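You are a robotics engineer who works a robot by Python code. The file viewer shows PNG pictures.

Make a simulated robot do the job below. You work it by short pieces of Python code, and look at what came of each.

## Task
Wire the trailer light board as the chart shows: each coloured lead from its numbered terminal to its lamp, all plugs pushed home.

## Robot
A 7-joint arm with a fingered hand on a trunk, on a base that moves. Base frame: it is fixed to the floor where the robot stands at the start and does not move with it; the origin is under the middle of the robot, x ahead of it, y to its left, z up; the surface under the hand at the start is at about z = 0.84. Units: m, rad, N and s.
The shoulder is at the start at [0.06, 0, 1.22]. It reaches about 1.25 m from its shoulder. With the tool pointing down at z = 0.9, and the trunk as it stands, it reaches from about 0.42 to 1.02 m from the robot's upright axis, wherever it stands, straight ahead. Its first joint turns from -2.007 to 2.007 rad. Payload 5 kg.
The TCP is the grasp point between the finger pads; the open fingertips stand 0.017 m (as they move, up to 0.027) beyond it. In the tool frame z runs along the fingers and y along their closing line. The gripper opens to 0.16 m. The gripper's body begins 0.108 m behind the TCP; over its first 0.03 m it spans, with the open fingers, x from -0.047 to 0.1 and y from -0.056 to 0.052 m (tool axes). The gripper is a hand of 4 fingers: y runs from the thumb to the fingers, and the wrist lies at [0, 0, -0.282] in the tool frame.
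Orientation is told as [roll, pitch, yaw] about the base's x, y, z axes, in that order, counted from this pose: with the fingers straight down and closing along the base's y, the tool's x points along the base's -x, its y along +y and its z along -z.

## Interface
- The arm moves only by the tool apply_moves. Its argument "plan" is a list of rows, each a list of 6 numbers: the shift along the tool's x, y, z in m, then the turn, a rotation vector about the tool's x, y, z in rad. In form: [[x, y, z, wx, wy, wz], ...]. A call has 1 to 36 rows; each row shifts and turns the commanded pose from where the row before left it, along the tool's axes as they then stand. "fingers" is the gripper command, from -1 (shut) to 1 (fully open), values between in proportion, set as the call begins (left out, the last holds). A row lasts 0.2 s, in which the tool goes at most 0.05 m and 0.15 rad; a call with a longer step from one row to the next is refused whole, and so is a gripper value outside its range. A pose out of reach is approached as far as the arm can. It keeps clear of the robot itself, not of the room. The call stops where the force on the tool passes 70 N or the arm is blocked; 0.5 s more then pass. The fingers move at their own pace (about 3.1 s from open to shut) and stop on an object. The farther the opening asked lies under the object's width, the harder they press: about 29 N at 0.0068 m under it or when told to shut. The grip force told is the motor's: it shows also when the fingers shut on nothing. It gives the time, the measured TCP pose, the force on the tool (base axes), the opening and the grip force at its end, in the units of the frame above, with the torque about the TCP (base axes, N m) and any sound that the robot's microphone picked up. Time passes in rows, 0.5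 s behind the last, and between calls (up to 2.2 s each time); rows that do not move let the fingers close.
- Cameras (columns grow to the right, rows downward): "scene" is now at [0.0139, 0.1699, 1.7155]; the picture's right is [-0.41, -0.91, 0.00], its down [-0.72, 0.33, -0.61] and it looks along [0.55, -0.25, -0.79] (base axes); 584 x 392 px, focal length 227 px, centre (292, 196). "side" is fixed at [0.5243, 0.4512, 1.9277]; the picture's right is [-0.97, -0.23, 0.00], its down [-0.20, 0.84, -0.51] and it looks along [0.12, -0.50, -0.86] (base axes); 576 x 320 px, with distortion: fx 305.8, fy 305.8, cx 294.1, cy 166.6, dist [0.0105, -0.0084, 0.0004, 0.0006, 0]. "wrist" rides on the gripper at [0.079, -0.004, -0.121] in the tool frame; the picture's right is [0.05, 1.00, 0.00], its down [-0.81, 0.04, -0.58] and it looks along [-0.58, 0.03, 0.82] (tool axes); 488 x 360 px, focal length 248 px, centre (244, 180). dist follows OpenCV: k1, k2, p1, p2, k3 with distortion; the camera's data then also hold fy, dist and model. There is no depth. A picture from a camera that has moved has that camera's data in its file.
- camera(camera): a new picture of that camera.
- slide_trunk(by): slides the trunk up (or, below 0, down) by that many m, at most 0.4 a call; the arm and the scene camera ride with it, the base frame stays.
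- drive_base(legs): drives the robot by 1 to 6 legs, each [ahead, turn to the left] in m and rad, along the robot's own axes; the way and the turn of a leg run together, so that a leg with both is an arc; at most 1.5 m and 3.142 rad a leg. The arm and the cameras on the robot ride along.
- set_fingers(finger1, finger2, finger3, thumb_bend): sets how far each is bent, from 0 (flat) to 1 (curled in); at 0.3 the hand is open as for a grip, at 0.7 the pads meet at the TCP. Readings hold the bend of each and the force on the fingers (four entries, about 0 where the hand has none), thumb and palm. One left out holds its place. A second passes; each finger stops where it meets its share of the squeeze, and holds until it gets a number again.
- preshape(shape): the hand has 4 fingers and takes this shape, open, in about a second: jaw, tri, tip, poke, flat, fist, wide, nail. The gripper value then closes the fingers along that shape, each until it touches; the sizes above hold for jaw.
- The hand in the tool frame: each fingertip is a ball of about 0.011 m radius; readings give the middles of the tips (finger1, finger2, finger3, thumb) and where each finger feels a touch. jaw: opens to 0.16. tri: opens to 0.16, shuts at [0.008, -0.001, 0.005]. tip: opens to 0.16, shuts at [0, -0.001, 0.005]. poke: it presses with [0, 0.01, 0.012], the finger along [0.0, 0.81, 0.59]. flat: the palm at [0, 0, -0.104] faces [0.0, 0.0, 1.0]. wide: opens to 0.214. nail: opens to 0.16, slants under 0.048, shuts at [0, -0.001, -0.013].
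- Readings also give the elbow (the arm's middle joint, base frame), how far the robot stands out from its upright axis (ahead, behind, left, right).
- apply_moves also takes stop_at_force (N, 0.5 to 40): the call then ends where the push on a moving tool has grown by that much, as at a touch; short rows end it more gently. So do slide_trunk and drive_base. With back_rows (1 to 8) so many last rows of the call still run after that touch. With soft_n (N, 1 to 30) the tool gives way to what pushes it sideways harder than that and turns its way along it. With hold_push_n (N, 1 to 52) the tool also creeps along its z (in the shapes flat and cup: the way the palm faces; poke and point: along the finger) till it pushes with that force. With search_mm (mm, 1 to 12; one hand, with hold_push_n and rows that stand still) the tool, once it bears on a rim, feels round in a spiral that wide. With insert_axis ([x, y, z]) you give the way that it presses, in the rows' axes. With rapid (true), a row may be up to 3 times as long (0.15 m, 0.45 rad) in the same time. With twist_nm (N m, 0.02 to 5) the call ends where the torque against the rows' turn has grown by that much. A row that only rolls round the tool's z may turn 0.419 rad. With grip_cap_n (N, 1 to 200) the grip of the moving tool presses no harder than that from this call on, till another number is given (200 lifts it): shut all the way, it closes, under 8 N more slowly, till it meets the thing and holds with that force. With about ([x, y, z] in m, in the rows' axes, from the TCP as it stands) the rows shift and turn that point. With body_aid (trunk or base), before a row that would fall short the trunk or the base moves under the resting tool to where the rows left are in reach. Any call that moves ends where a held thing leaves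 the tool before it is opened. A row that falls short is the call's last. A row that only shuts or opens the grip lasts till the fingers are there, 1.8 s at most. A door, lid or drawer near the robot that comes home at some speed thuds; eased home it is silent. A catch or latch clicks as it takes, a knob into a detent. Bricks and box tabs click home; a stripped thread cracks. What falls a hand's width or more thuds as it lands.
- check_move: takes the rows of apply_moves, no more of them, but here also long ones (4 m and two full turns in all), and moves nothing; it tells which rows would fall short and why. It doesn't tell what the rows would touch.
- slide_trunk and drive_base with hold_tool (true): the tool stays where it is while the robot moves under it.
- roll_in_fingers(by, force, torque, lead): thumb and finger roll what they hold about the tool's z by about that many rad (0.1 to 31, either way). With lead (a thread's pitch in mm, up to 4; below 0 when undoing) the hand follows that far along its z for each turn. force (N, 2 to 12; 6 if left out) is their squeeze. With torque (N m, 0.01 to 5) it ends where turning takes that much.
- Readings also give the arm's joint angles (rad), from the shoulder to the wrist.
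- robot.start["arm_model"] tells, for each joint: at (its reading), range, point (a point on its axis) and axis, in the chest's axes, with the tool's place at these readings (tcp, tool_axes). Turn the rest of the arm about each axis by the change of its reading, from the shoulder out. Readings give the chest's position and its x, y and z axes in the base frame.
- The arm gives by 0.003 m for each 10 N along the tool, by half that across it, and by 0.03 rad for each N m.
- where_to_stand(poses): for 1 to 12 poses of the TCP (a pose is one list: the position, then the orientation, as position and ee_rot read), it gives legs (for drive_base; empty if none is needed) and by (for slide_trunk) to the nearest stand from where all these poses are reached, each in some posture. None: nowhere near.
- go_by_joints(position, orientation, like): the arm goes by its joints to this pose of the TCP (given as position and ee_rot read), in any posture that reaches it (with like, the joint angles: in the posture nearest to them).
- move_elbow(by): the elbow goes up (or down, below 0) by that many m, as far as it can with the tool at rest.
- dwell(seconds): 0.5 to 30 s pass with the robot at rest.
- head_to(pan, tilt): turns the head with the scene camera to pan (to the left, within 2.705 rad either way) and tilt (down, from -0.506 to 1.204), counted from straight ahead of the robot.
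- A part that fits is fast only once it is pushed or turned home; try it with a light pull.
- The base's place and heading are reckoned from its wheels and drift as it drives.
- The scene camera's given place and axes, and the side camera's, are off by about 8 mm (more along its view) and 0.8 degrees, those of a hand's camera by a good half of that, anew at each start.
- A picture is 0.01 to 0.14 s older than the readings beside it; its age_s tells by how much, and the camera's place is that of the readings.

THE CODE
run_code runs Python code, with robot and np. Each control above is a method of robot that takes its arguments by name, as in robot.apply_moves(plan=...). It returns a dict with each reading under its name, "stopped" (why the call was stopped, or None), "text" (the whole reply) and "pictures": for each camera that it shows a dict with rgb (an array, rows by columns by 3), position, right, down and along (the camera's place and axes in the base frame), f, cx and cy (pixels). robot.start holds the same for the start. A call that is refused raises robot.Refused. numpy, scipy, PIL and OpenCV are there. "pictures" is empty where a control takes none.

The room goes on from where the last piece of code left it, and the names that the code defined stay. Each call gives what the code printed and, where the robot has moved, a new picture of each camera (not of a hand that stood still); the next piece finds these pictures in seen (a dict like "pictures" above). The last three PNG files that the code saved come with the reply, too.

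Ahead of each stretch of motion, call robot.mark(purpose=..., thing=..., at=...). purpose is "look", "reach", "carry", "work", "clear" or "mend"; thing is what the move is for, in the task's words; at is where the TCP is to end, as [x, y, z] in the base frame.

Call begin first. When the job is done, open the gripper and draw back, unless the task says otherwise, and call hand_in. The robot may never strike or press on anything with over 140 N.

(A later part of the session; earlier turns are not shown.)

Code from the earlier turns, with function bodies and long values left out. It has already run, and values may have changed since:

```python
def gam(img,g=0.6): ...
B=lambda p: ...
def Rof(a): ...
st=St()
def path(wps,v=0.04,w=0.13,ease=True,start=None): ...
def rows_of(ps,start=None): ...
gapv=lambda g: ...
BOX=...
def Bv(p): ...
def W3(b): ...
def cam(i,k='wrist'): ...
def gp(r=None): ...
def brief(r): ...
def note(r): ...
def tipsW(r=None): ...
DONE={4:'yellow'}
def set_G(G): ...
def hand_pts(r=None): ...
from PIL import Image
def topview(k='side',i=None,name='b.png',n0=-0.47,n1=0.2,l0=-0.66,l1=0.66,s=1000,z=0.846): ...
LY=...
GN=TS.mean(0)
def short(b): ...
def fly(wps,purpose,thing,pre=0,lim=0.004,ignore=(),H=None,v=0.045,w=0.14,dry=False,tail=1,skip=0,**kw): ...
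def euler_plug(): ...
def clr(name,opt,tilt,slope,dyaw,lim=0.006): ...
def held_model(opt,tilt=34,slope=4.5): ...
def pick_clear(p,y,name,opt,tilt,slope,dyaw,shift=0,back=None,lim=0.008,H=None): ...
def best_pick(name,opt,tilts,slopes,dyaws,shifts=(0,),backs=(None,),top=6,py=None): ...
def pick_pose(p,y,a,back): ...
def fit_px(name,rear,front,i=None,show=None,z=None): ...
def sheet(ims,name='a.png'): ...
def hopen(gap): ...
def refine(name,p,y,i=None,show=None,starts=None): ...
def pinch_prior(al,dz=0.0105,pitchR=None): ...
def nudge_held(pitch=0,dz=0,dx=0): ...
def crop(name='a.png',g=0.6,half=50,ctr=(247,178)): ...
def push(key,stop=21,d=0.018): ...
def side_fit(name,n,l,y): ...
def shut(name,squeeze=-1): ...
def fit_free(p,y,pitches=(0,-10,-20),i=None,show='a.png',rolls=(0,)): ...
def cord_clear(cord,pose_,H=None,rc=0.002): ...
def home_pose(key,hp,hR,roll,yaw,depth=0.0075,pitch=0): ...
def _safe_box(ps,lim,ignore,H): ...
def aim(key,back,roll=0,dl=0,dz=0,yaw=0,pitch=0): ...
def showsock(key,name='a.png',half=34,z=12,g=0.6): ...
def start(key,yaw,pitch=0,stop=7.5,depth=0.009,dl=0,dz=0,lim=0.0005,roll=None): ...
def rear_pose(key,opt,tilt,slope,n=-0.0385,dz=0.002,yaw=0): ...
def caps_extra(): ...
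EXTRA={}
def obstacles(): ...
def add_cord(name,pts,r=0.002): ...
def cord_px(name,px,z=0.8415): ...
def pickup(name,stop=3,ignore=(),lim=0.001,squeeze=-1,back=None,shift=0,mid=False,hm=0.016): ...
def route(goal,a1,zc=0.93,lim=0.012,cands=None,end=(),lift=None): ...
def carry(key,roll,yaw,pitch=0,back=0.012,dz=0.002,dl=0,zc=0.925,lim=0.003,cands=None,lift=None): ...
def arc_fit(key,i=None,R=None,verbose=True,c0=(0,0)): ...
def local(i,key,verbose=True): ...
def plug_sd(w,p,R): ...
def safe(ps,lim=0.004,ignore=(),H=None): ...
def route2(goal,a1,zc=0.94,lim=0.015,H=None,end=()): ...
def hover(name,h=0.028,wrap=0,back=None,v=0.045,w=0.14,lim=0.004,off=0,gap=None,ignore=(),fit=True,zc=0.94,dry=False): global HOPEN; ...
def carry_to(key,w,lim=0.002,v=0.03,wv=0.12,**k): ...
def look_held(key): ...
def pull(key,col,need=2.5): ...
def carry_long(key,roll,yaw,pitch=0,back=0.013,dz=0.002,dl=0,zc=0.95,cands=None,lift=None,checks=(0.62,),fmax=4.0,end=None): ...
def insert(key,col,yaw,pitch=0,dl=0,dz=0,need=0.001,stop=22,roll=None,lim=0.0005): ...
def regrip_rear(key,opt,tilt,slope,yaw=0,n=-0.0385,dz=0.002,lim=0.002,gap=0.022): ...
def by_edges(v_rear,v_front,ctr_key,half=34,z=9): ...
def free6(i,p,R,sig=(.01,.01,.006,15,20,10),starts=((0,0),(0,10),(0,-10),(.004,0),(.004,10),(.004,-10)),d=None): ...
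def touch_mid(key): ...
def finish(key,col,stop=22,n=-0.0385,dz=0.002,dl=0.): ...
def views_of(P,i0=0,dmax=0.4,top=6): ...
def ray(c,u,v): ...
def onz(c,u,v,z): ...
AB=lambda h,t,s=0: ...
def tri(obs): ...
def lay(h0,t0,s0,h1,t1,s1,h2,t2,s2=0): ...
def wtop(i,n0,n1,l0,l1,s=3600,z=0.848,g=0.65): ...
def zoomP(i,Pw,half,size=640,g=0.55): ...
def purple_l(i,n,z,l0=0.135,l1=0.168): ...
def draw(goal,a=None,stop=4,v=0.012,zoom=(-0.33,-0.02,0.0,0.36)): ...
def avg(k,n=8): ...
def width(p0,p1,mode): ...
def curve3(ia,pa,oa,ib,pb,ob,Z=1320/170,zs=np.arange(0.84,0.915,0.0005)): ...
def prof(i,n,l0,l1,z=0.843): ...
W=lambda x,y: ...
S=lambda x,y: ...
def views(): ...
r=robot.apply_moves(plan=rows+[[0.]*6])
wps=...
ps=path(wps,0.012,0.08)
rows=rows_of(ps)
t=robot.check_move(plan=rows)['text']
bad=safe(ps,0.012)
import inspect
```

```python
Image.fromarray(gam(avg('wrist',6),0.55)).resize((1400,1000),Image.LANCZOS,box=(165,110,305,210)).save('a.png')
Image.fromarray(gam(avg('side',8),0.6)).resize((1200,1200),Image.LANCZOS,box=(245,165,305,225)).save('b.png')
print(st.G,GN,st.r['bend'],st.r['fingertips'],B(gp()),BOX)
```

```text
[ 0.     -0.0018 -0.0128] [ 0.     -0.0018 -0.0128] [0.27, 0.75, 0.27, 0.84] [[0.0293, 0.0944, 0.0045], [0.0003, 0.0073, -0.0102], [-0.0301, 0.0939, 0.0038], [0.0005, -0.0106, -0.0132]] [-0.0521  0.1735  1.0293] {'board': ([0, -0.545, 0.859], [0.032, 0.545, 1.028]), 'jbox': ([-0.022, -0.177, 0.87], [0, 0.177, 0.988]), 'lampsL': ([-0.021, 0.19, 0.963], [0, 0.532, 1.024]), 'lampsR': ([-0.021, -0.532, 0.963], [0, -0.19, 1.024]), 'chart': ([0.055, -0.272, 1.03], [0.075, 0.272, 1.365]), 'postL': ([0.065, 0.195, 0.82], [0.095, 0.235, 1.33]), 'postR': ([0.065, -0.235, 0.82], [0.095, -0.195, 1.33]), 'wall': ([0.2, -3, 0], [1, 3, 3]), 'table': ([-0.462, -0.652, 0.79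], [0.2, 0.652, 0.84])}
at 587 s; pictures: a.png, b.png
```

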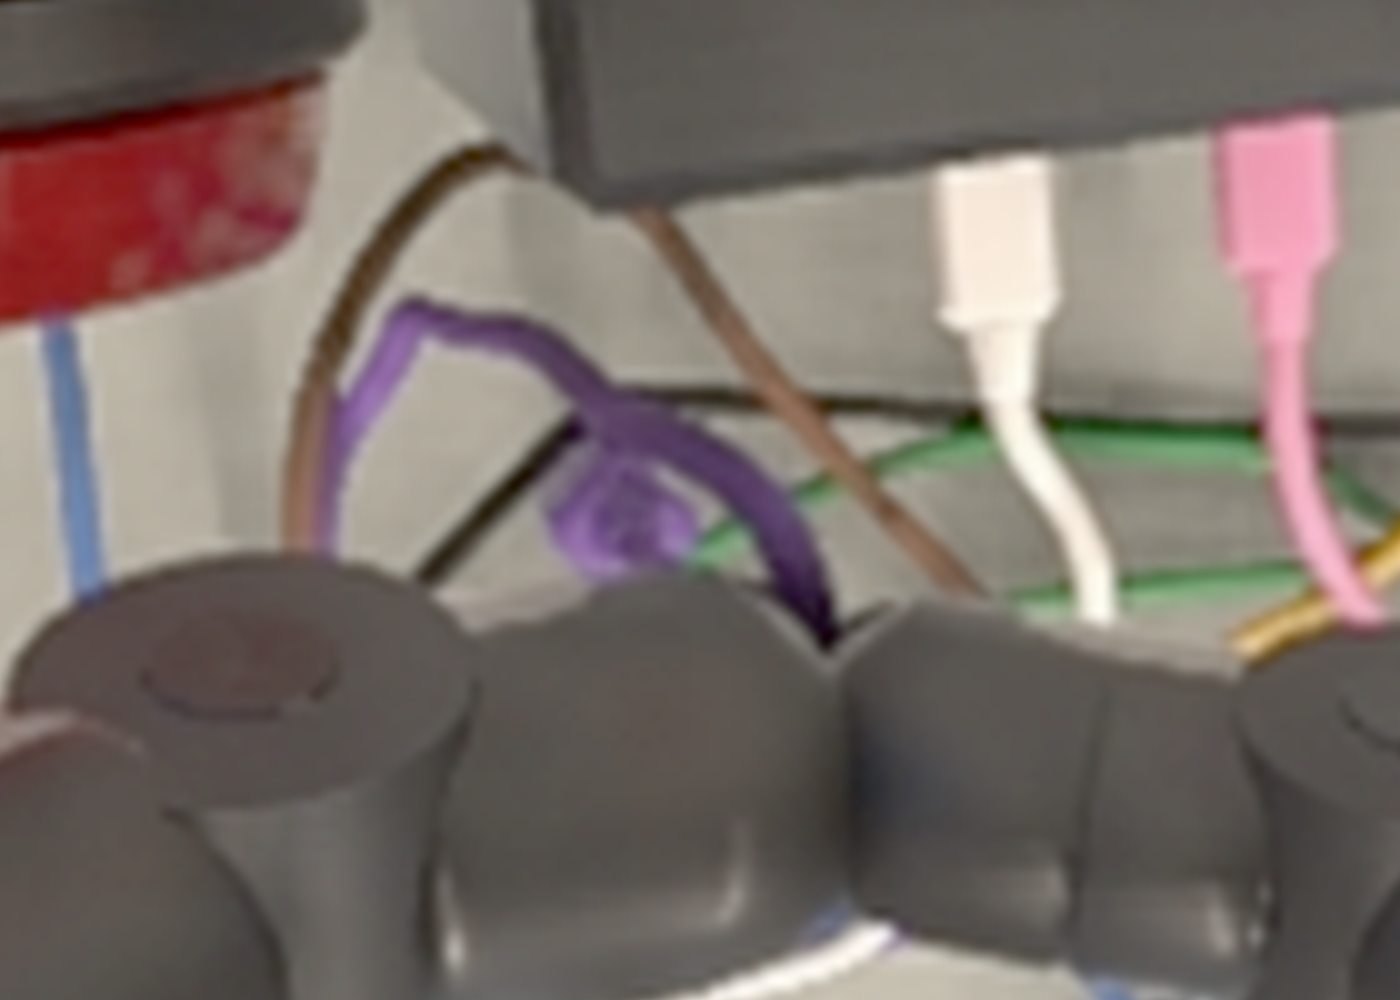

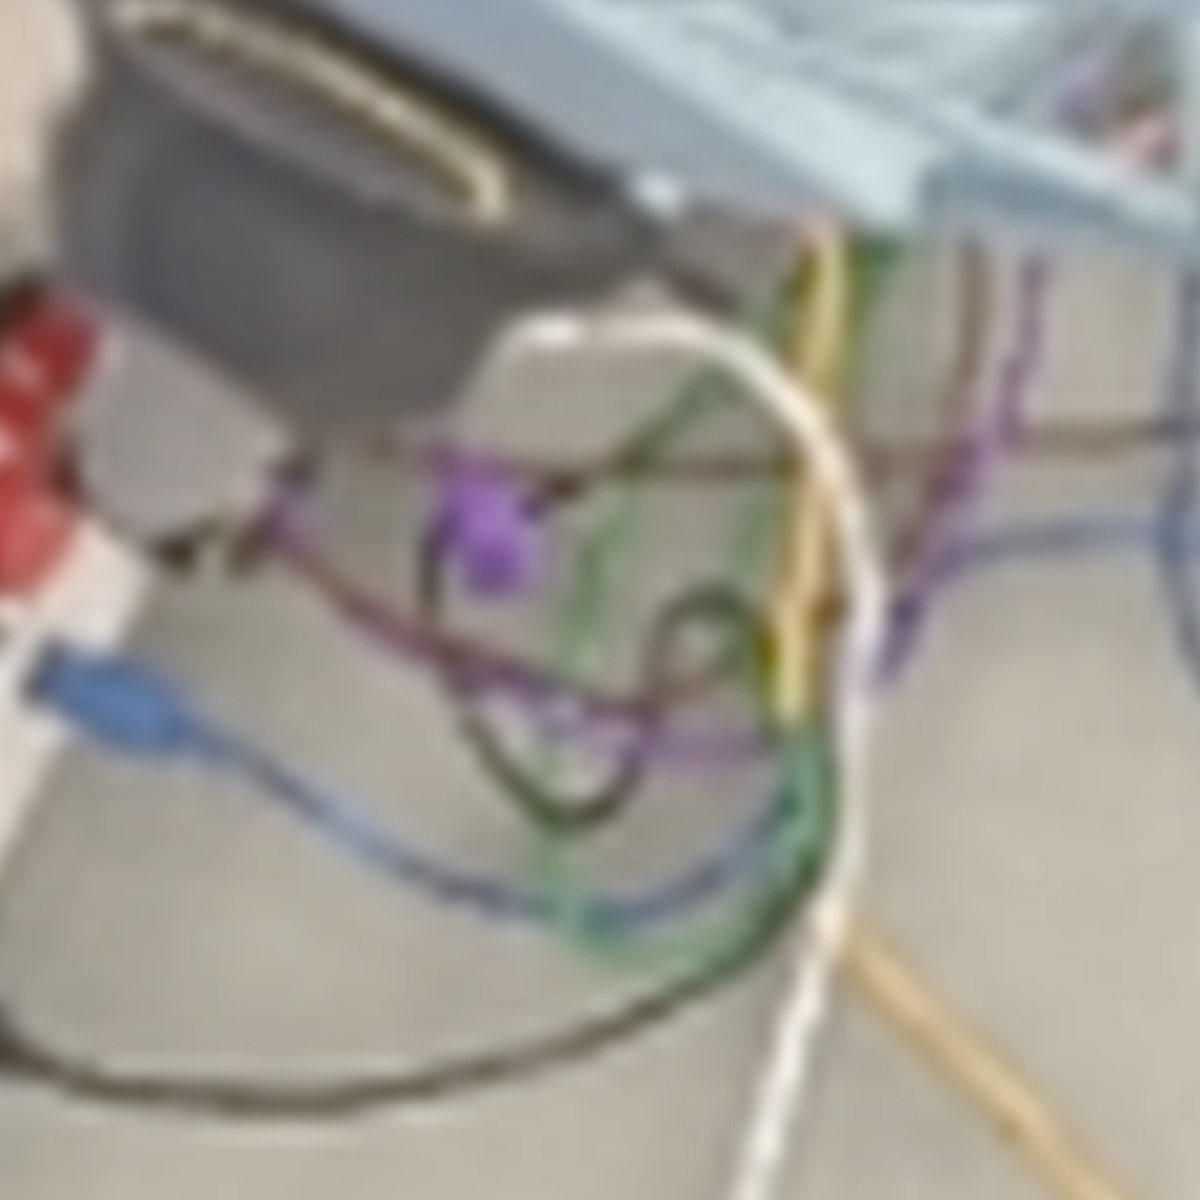

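```python
print(B(gp()),st.a,AB(-7,17,8))
for hd,t,s in [(-12,17,8),(-16,17,8),(-20,17,10),(-16,22,12),(-24,20,12),(-30,20,12)]:
    w=[(W3([-0.044,0.184,1.005]),AB((hd-7)/2,t,s)),(W3([-0.045,0.190,0.972]),AB(hd,t,s)),(W3([-0.056,0.222,0.945]),AB(hd,t,s)),(W3([-0.07,0.256,0.918]),AB(hd,t,s))]
    ps=path(w,0.014,0.08); print(hd,t,s,len(ps),short(safe(ps,0.012)),short(safe(ps[-1:],0.012,H=hopen(0.03))))
print(DONE, list(EXTRA), {k:(B(v[0]),round(v[1])) for k,v in LY.items()})
```

```text
[-0.0521  0.1735  1.0293] [-197.1917  -17.        9.169     3.    ] [-197.1917  -17.        9.169     3.    ]
-12 17 8 13 {'th2-lampsL': 3.5, 'th-lampsL': 5.2, 'f1-jbox': 1.7, 'cam-board': 10.3} {'cam-board': 10.3}
-16 17 8 13 {'th2-lampsL': -1.5, 'th-lampsL': 2.9, 'f1-jbox': 8.6, 'palm-lampsL': 11.6, 'cam-board': 9.7} {'cam-board': 9.7}
-20 17 10 13 {'th-lampsL': 0.7, 'th2-lampsL': -6.9, 'palm-lampsL': 6.3, 'cam-board': 7.6, 'cam-lampsL': 11.9, 'th2-plugLTAIL': 11.6} {'cam-board': 7.6, 'cam-lampsL': 11.9, 'th-plugLTAIL': 9.1, 'th2-plugLTAIL': 8.7}
-16 22 12 13 {'th2-lampsL': 1.1, 'th-lampsL': 3.3, 'f1-jbox': 10.0, 'cam-lampsL': 11.8} {'cam-lampsL': 11.8, 'th-plugLTAIL': 10.8, 'th2-plugLTAIL': 10.7}
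-24 20 12 13 {'th2-lampsL': -10.3, 'th-lampsL': -1.2, 'th2-board': 10.7, 'palm-lampsL': 5.4, 'cam-board': 10.2, 'th-plugLTAIL': 10.9, 'th2-plugLTAIL': 9.4} {'cam-board': 10.2, 'th-plugLTAIL': 5.9, 'th2-plugLTAIL': 5.0}
-30 20 12 14 {'th2-lampsL': -17.3, 'th-lampsL': -4.4, 'th2-board': 3.2, 'palm-lampsL': -0.5, 'cam-board': 9.4, 'th-plugLTAIL': 8.7, 'th2-plugLTAIL': 7.2} {'palm-lampsL': 6.1, 'cam-board': 9.4, 'th-plugLTAIL': 2.6, 'th2-plugLTAIL': 1.1}
{4: 'yellow', 'LTURN': 'yellow', 5: 'brown', 6: 'black', 'LTAIL': 'black', 7: 'green', 'FOG': 'blue', 8: 'blue', 9: 'purple', 3: 'pink', 2: 'white', 'LMARK': 'white'} [] {'green1': (array([-0.181 , -0.088 ,  0.8459]), -133), 'brown1': (array([-0.279 , -0.0129,  0.8451]), -143), 'purple1': (array([-0.3153,  0.1806,  0.8449]), -192), 'orange1': (array([-0.197 , -0.427 ,  0.8471]), -80), 'orange2': (array([-0.245 , -0.448 ,  0.8469]), -82), 'pink1': (array([-0.3707, -0.3252,  0.8455]), -162)}
at 587 s; pictures: none, as the robot has not moved
```

```python
LY.pop('purple1',None)
hd,t,s=-12,21,11
w=[(W3([-0.047,0.186,1.005]),AB(-10,19,10)),(W3([-0.048,0.192,0.972]),AB(hd,t,s)),(W3([-0.058,0.220,0.945]),AB(hd,t,s)),(W3([-0.072,0.252,0.918]),AB(-9,t,s))]
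ps=path(w,0.014,0.08); bad=safe(ps,0.012); print(len(ps),short(bad))
if min([v[0] for v in bad.values()]+[1])>0.004:
    fly(w,'carry','purple lead',v=0.014,w=0.08,tail=1,stop_at_force=5)
    Image.fromarray(gam(avg('wrist',3),0.55)).resize((1400,1000),Image.LANCZOS,box=(130,90,410,290)).save('a.png')
    Image.fromarray(gam(avg('side',6),0.6)).resize((1200,1200),Image.LANCZOS,box=(235,160,315,240)).save('b.png')
```

```text
13 {'th2-lampsL': 7.0, 'th-lampsL': 8.5, 'f1-jbox': 5.7}
[210] t 593.6 stop None | G [0.7282 0.0636 0.9171] B [-0.0725  0.2515  0.9171] angerr [ 0.23  0.09 -0.06] read-cam [-0.5  1.5  0.3] F [-0.5, -0.5, -0.7] M [0.01, -0.01, -0.01] gap 0.0001 gf 29.0 ff [0.0, 0.0, 0.1, 0.0, 0.0, 0.0]
    q [-0.826, 0.918, -0.747, 1.923, 0.428, 0.347, 1.836] elb [0.363, 0.2828, 1.4933]
at 594 s; pictures: scene, wrist, side, a.png, b.png
```

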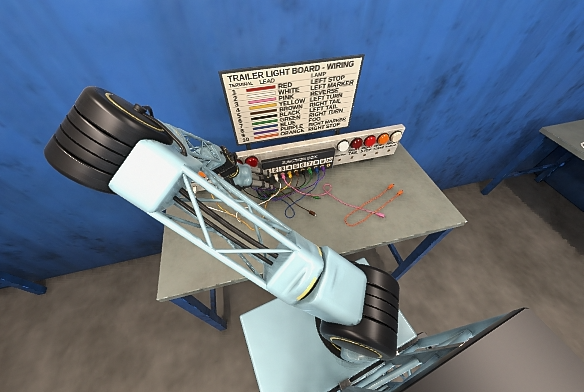

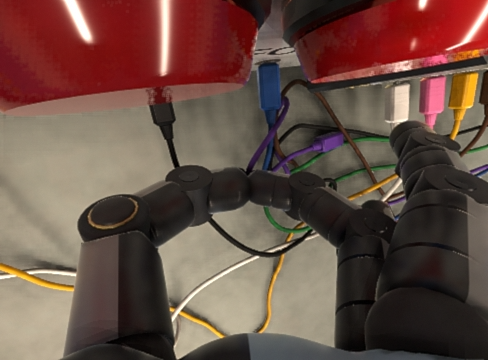

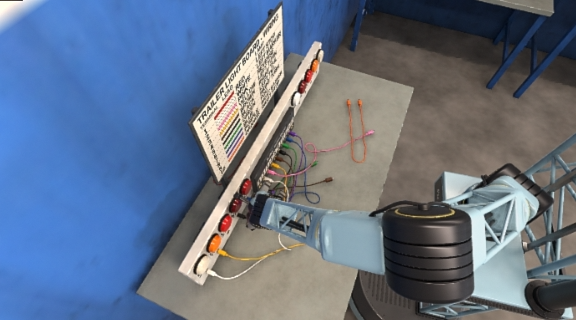

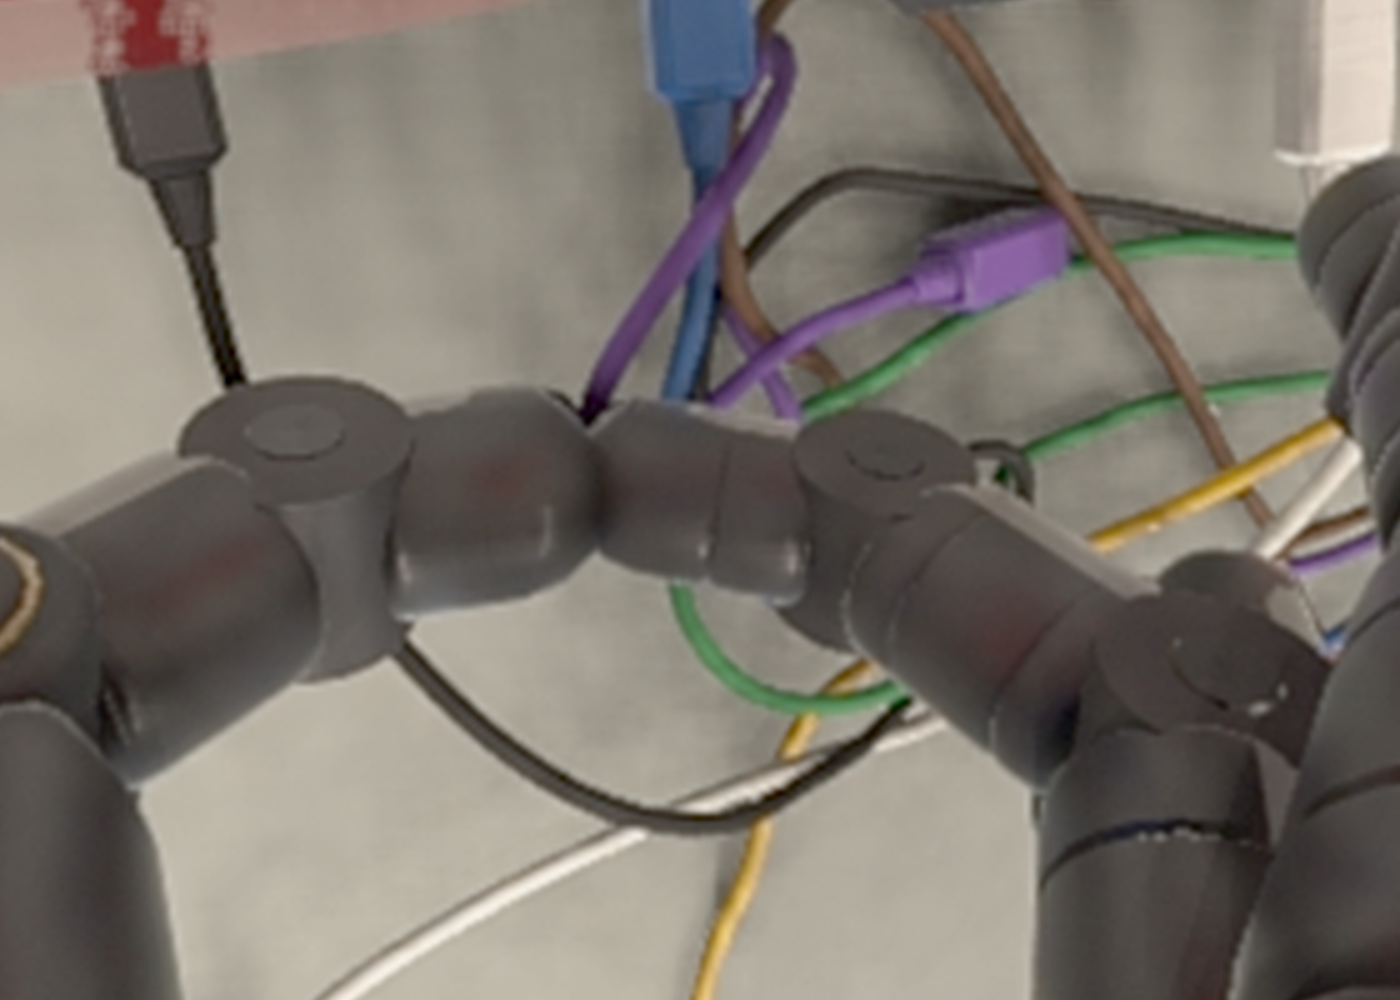

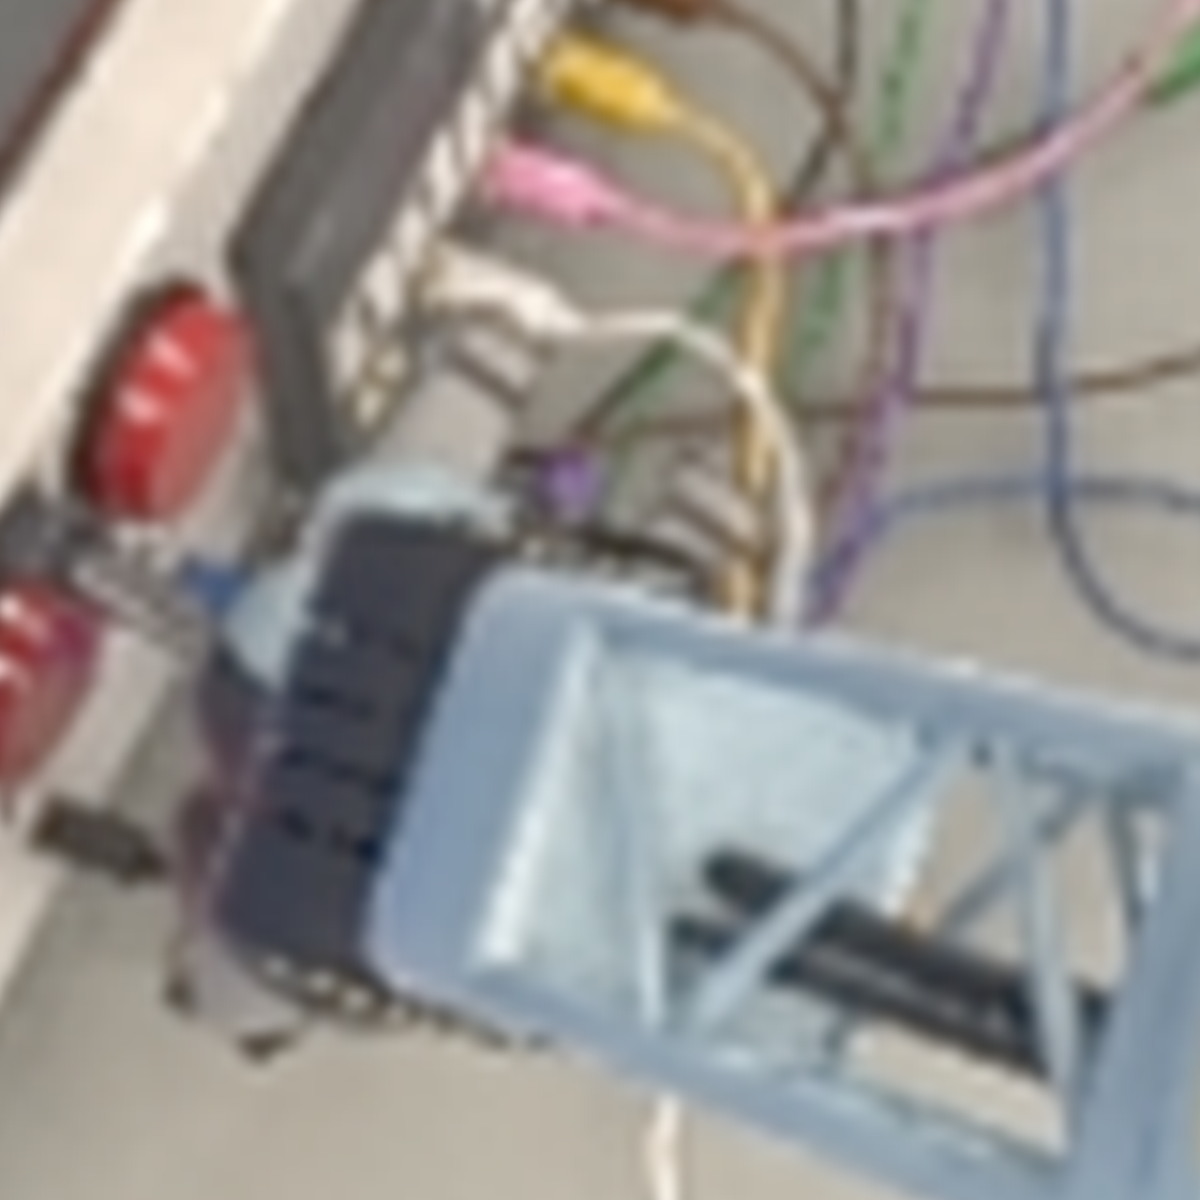

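```python
set_G(GN)
w=[(W3([-0.085,0.25,0.945]),AB(-12,21,11)),(W3([-0.17,0.20,0.955]),AB(-35,18,6))]
fly(w,'clear','purple lead',pre=3,H=hopen(0.024),v=0.035,w=0.12,tail=2,fingers=gapv(0.024),lim=0.003)
HOPEN=hand_pts()
Image.fromarray(gam(avg('wrist',4),0.55)).resize((1464,1080),Image.LANCZOS).save('a.png')
Image.fromarray(wtop(st.i,-0.26,0.0,0.0,0.32,s=4000)).save('b.png')
```

```text
[211] t 596.8 stop None | G [0.6256 0.0281 0.9556] B [-0.1675  0.199   0.9556] angerr [ 0.02  0.23 -0.19] read-cam [-1.9  0.5 -0.4] F [-0.2, 0.1, -0.1] M [-0.01, -0.03, 0.01] gap 0.0248 gf 0.0 ff [0.1, 0.1, 0.0, 0.0, 0.0, 0.0]
    q [-0.916, 0.817, -0.878, 2.107, 0.534, 0.485, 2.1] elb [0.318, 0.2835, 1.5365]
    ['mean force: [-0.4, -0.18, -0.5]']
at 597 s; pictures: scene, wrist, side, a.png, b.png
```

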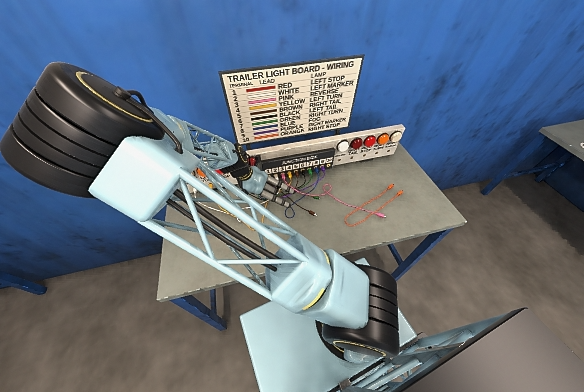

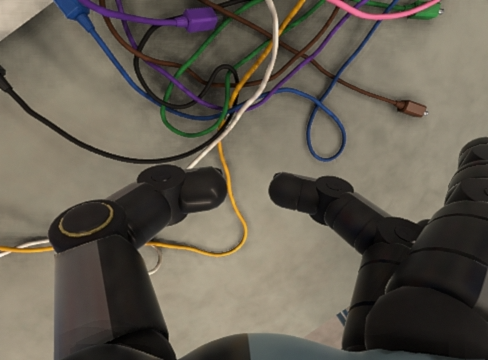

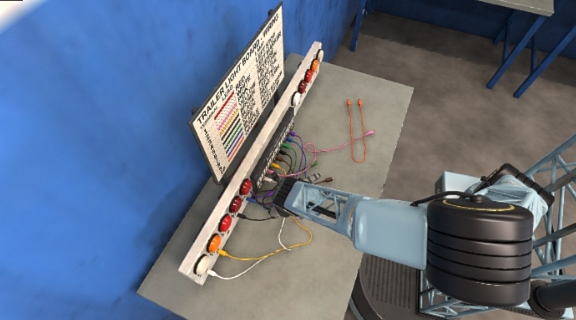

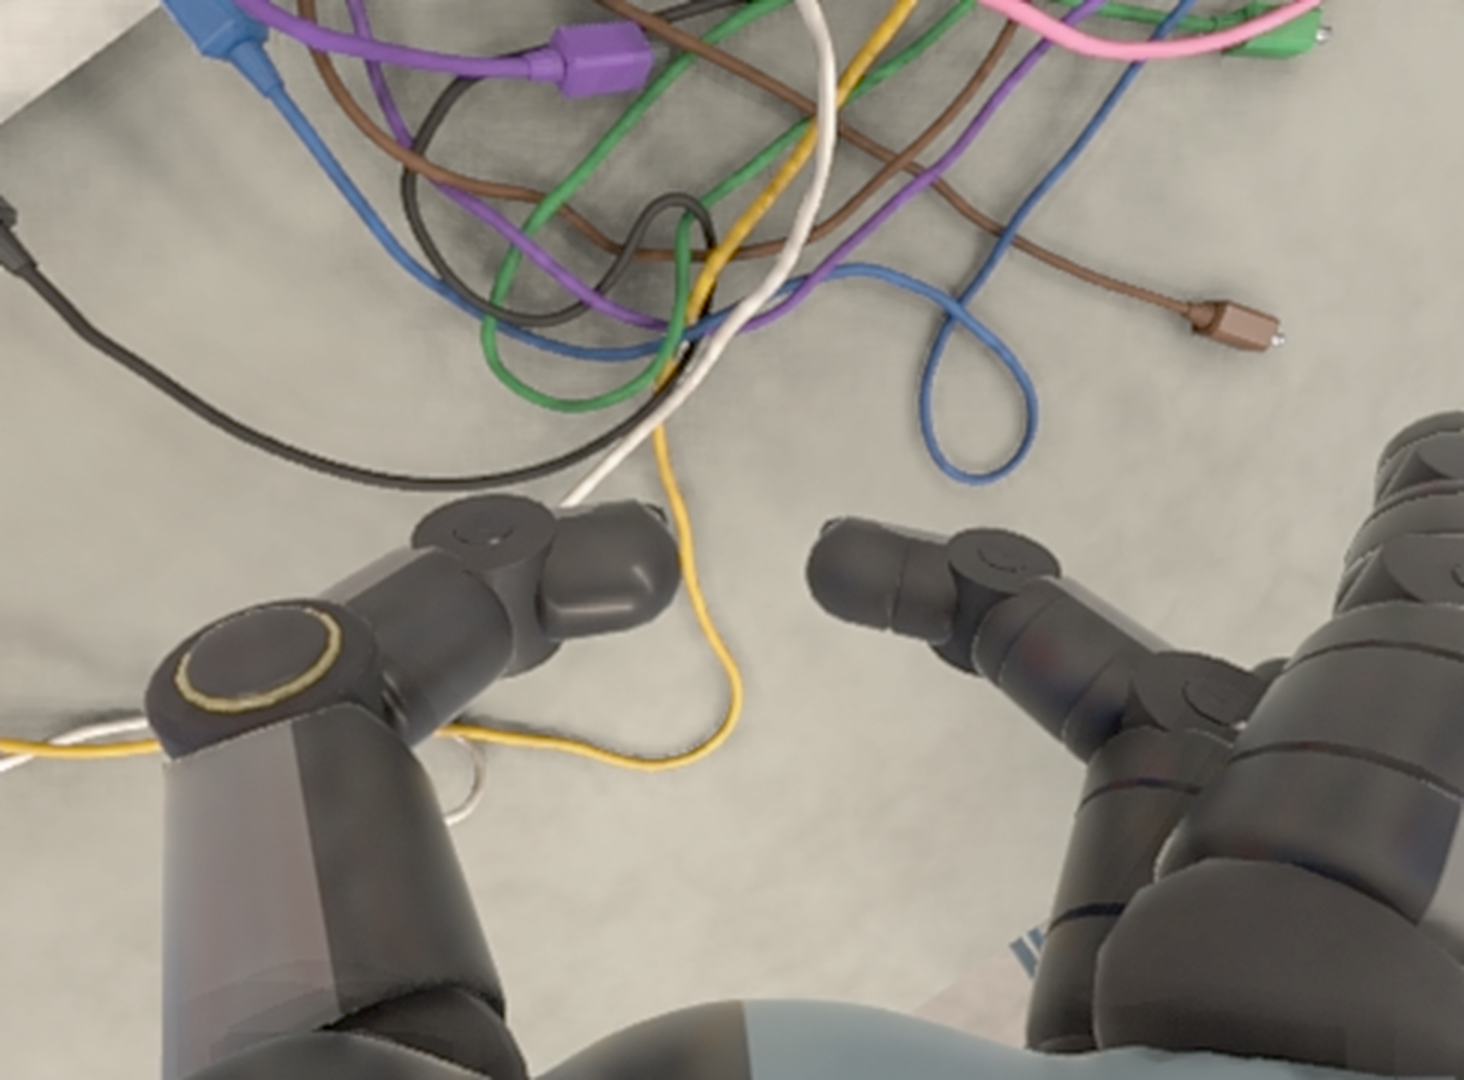

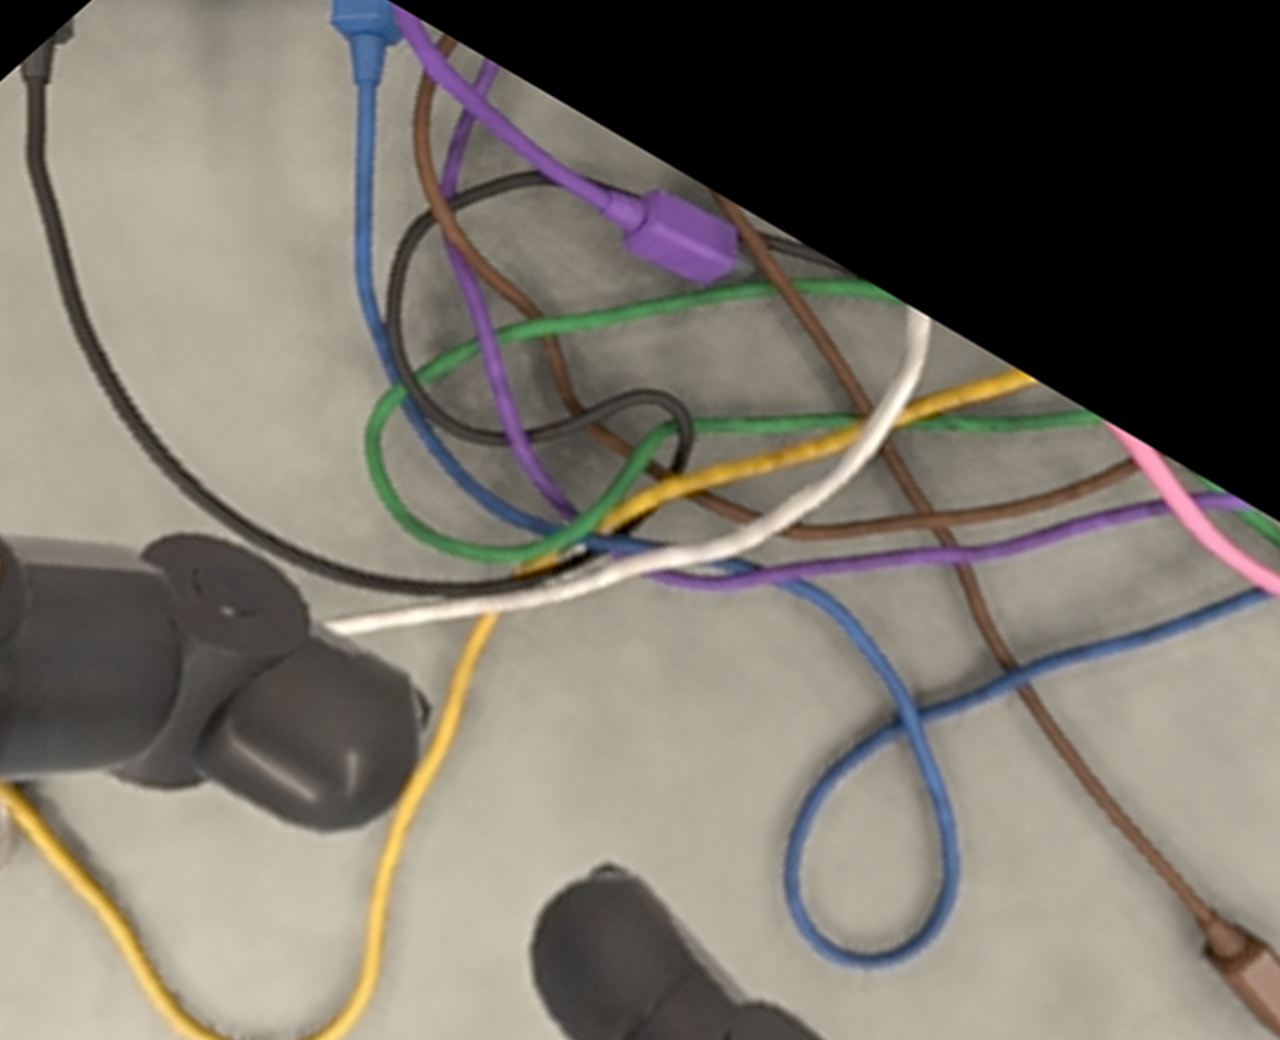

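```python
im=avg('wrist',10)
Image.fromarray(gam(im,0.5)).resize((1500,1100),Image.LANCZOS,box=(145,45,295,155)).save('a.png')
Image.fromarray(gam(avg('side',6),0.7)).resize((1400,1200),Image.LANCZOS,box=(250,90,390,210)).save('b.png')
```

```text
at 597 s; pictures: a.png, b.png
```

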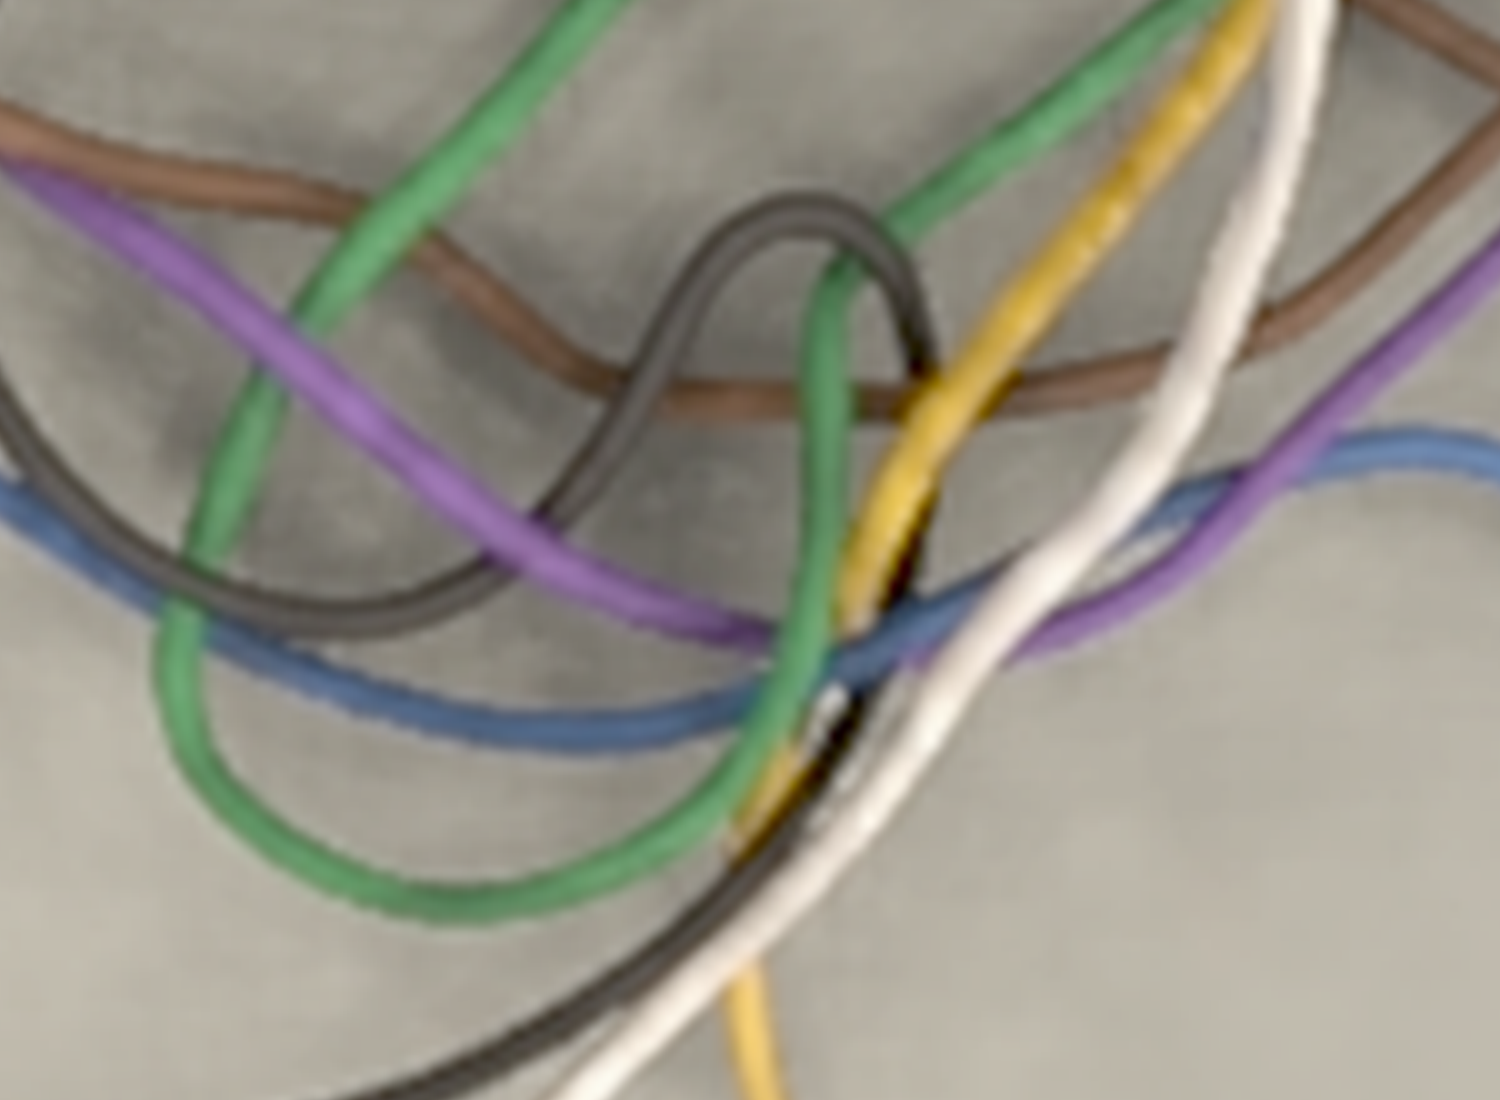

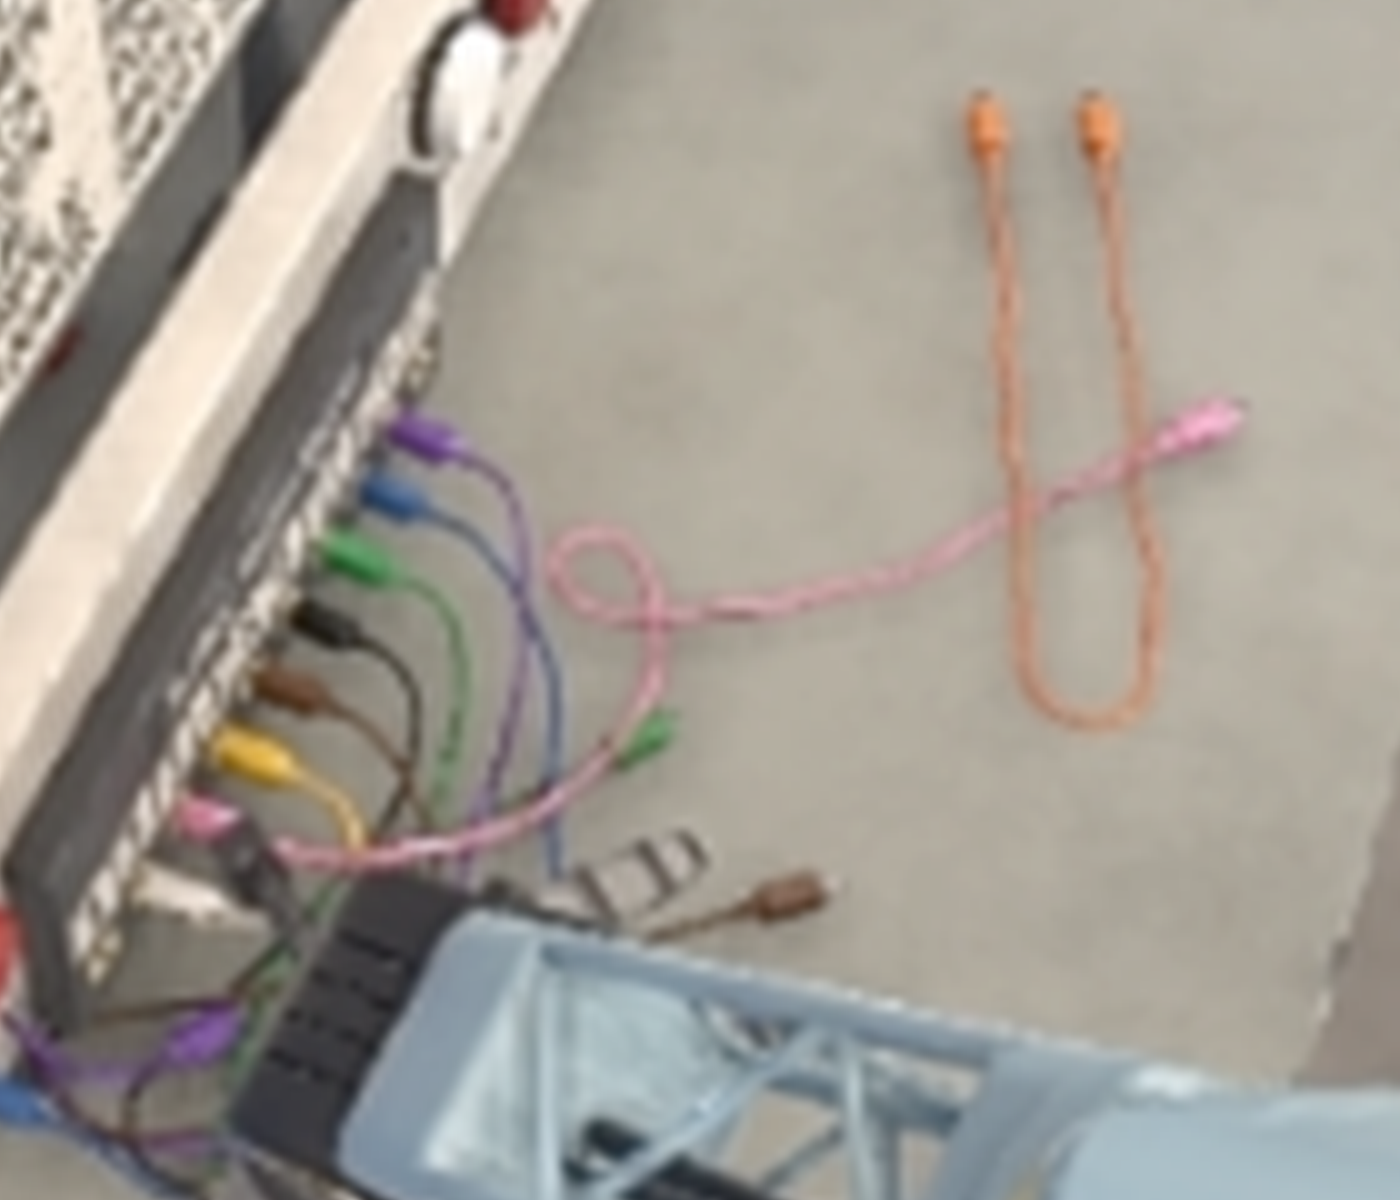

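```python
IC=st.i
a=AB(-66,9,0); print(a)
w=[(W3([-0.150,0.135,0.925]),AB(-58,12,2)),(W3([-0.143,0.112,0.888]),a)]
print(short(safe([(W3([-0.143,0.112,0.854])-Rof(a)@GN,Rof(a))],0.012,H=hopen(0.007))))
fly(w,'reach','purple lead',H=hopen(0.007),v=0.03,w=0.12,tail=2,fingers=gapv(0.007),lim=0.003)
HOPEN=hand_pts()
im=avg('wrist',6)
Image.fromarray(gam(im,0.55)).resize((1464,1080),Image.LANCZOS).save('a.png')
Image.fromarray(wtop(st.i,-0.26,0.0,-0.08,0.24,s=4000)).save('b.png')
print(Bv(tipsW()),B(np.array(cam(st.i)['position'])),B(np.array(cam(IC)['position'])))
```

```text
[-256.0221   -9.        1.2072    3.    ]
{'f2-table': 4.0, 'f3-table': 9.3, 'th-table': 2.3, 'th2-table': 4.9}
[212] t 599.0 stop None | G [ 0.6334 -0.0621  0.8881] B [-0.1444  0.1115  0.8881] angerr [-0.28  0.04 -0.08] read-cam [-0.8  3.4  0.9] F [0.7, 0.5, 0.7] M [-0.02, 0.0, 0.02] gap 0.0077 gf 0.0 ff [0.0, 0.0, 0.0, 0.0, 0.0, 0.0]
    q [-0.579, 0.906, -0.764, 2.021, 0.806, 0.576, 2.208] elb [0.4209, 0.2015, 1.4983]
    ['mean force: [0.1, 0.23, 0.07]']
[[-0.2468  0.0352  0.9022]
 [-0.1595  0.1056  0.8883]
 [-0.2729  0.0893  0.8948]
 [-0.1315  0.1178  0.8883]] [-0.1035  0.0535  1.0185] [-0.1106  0.1939  1.0926]
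at 599 s; pictures: scene, wrist, side, a.png, b.png
```

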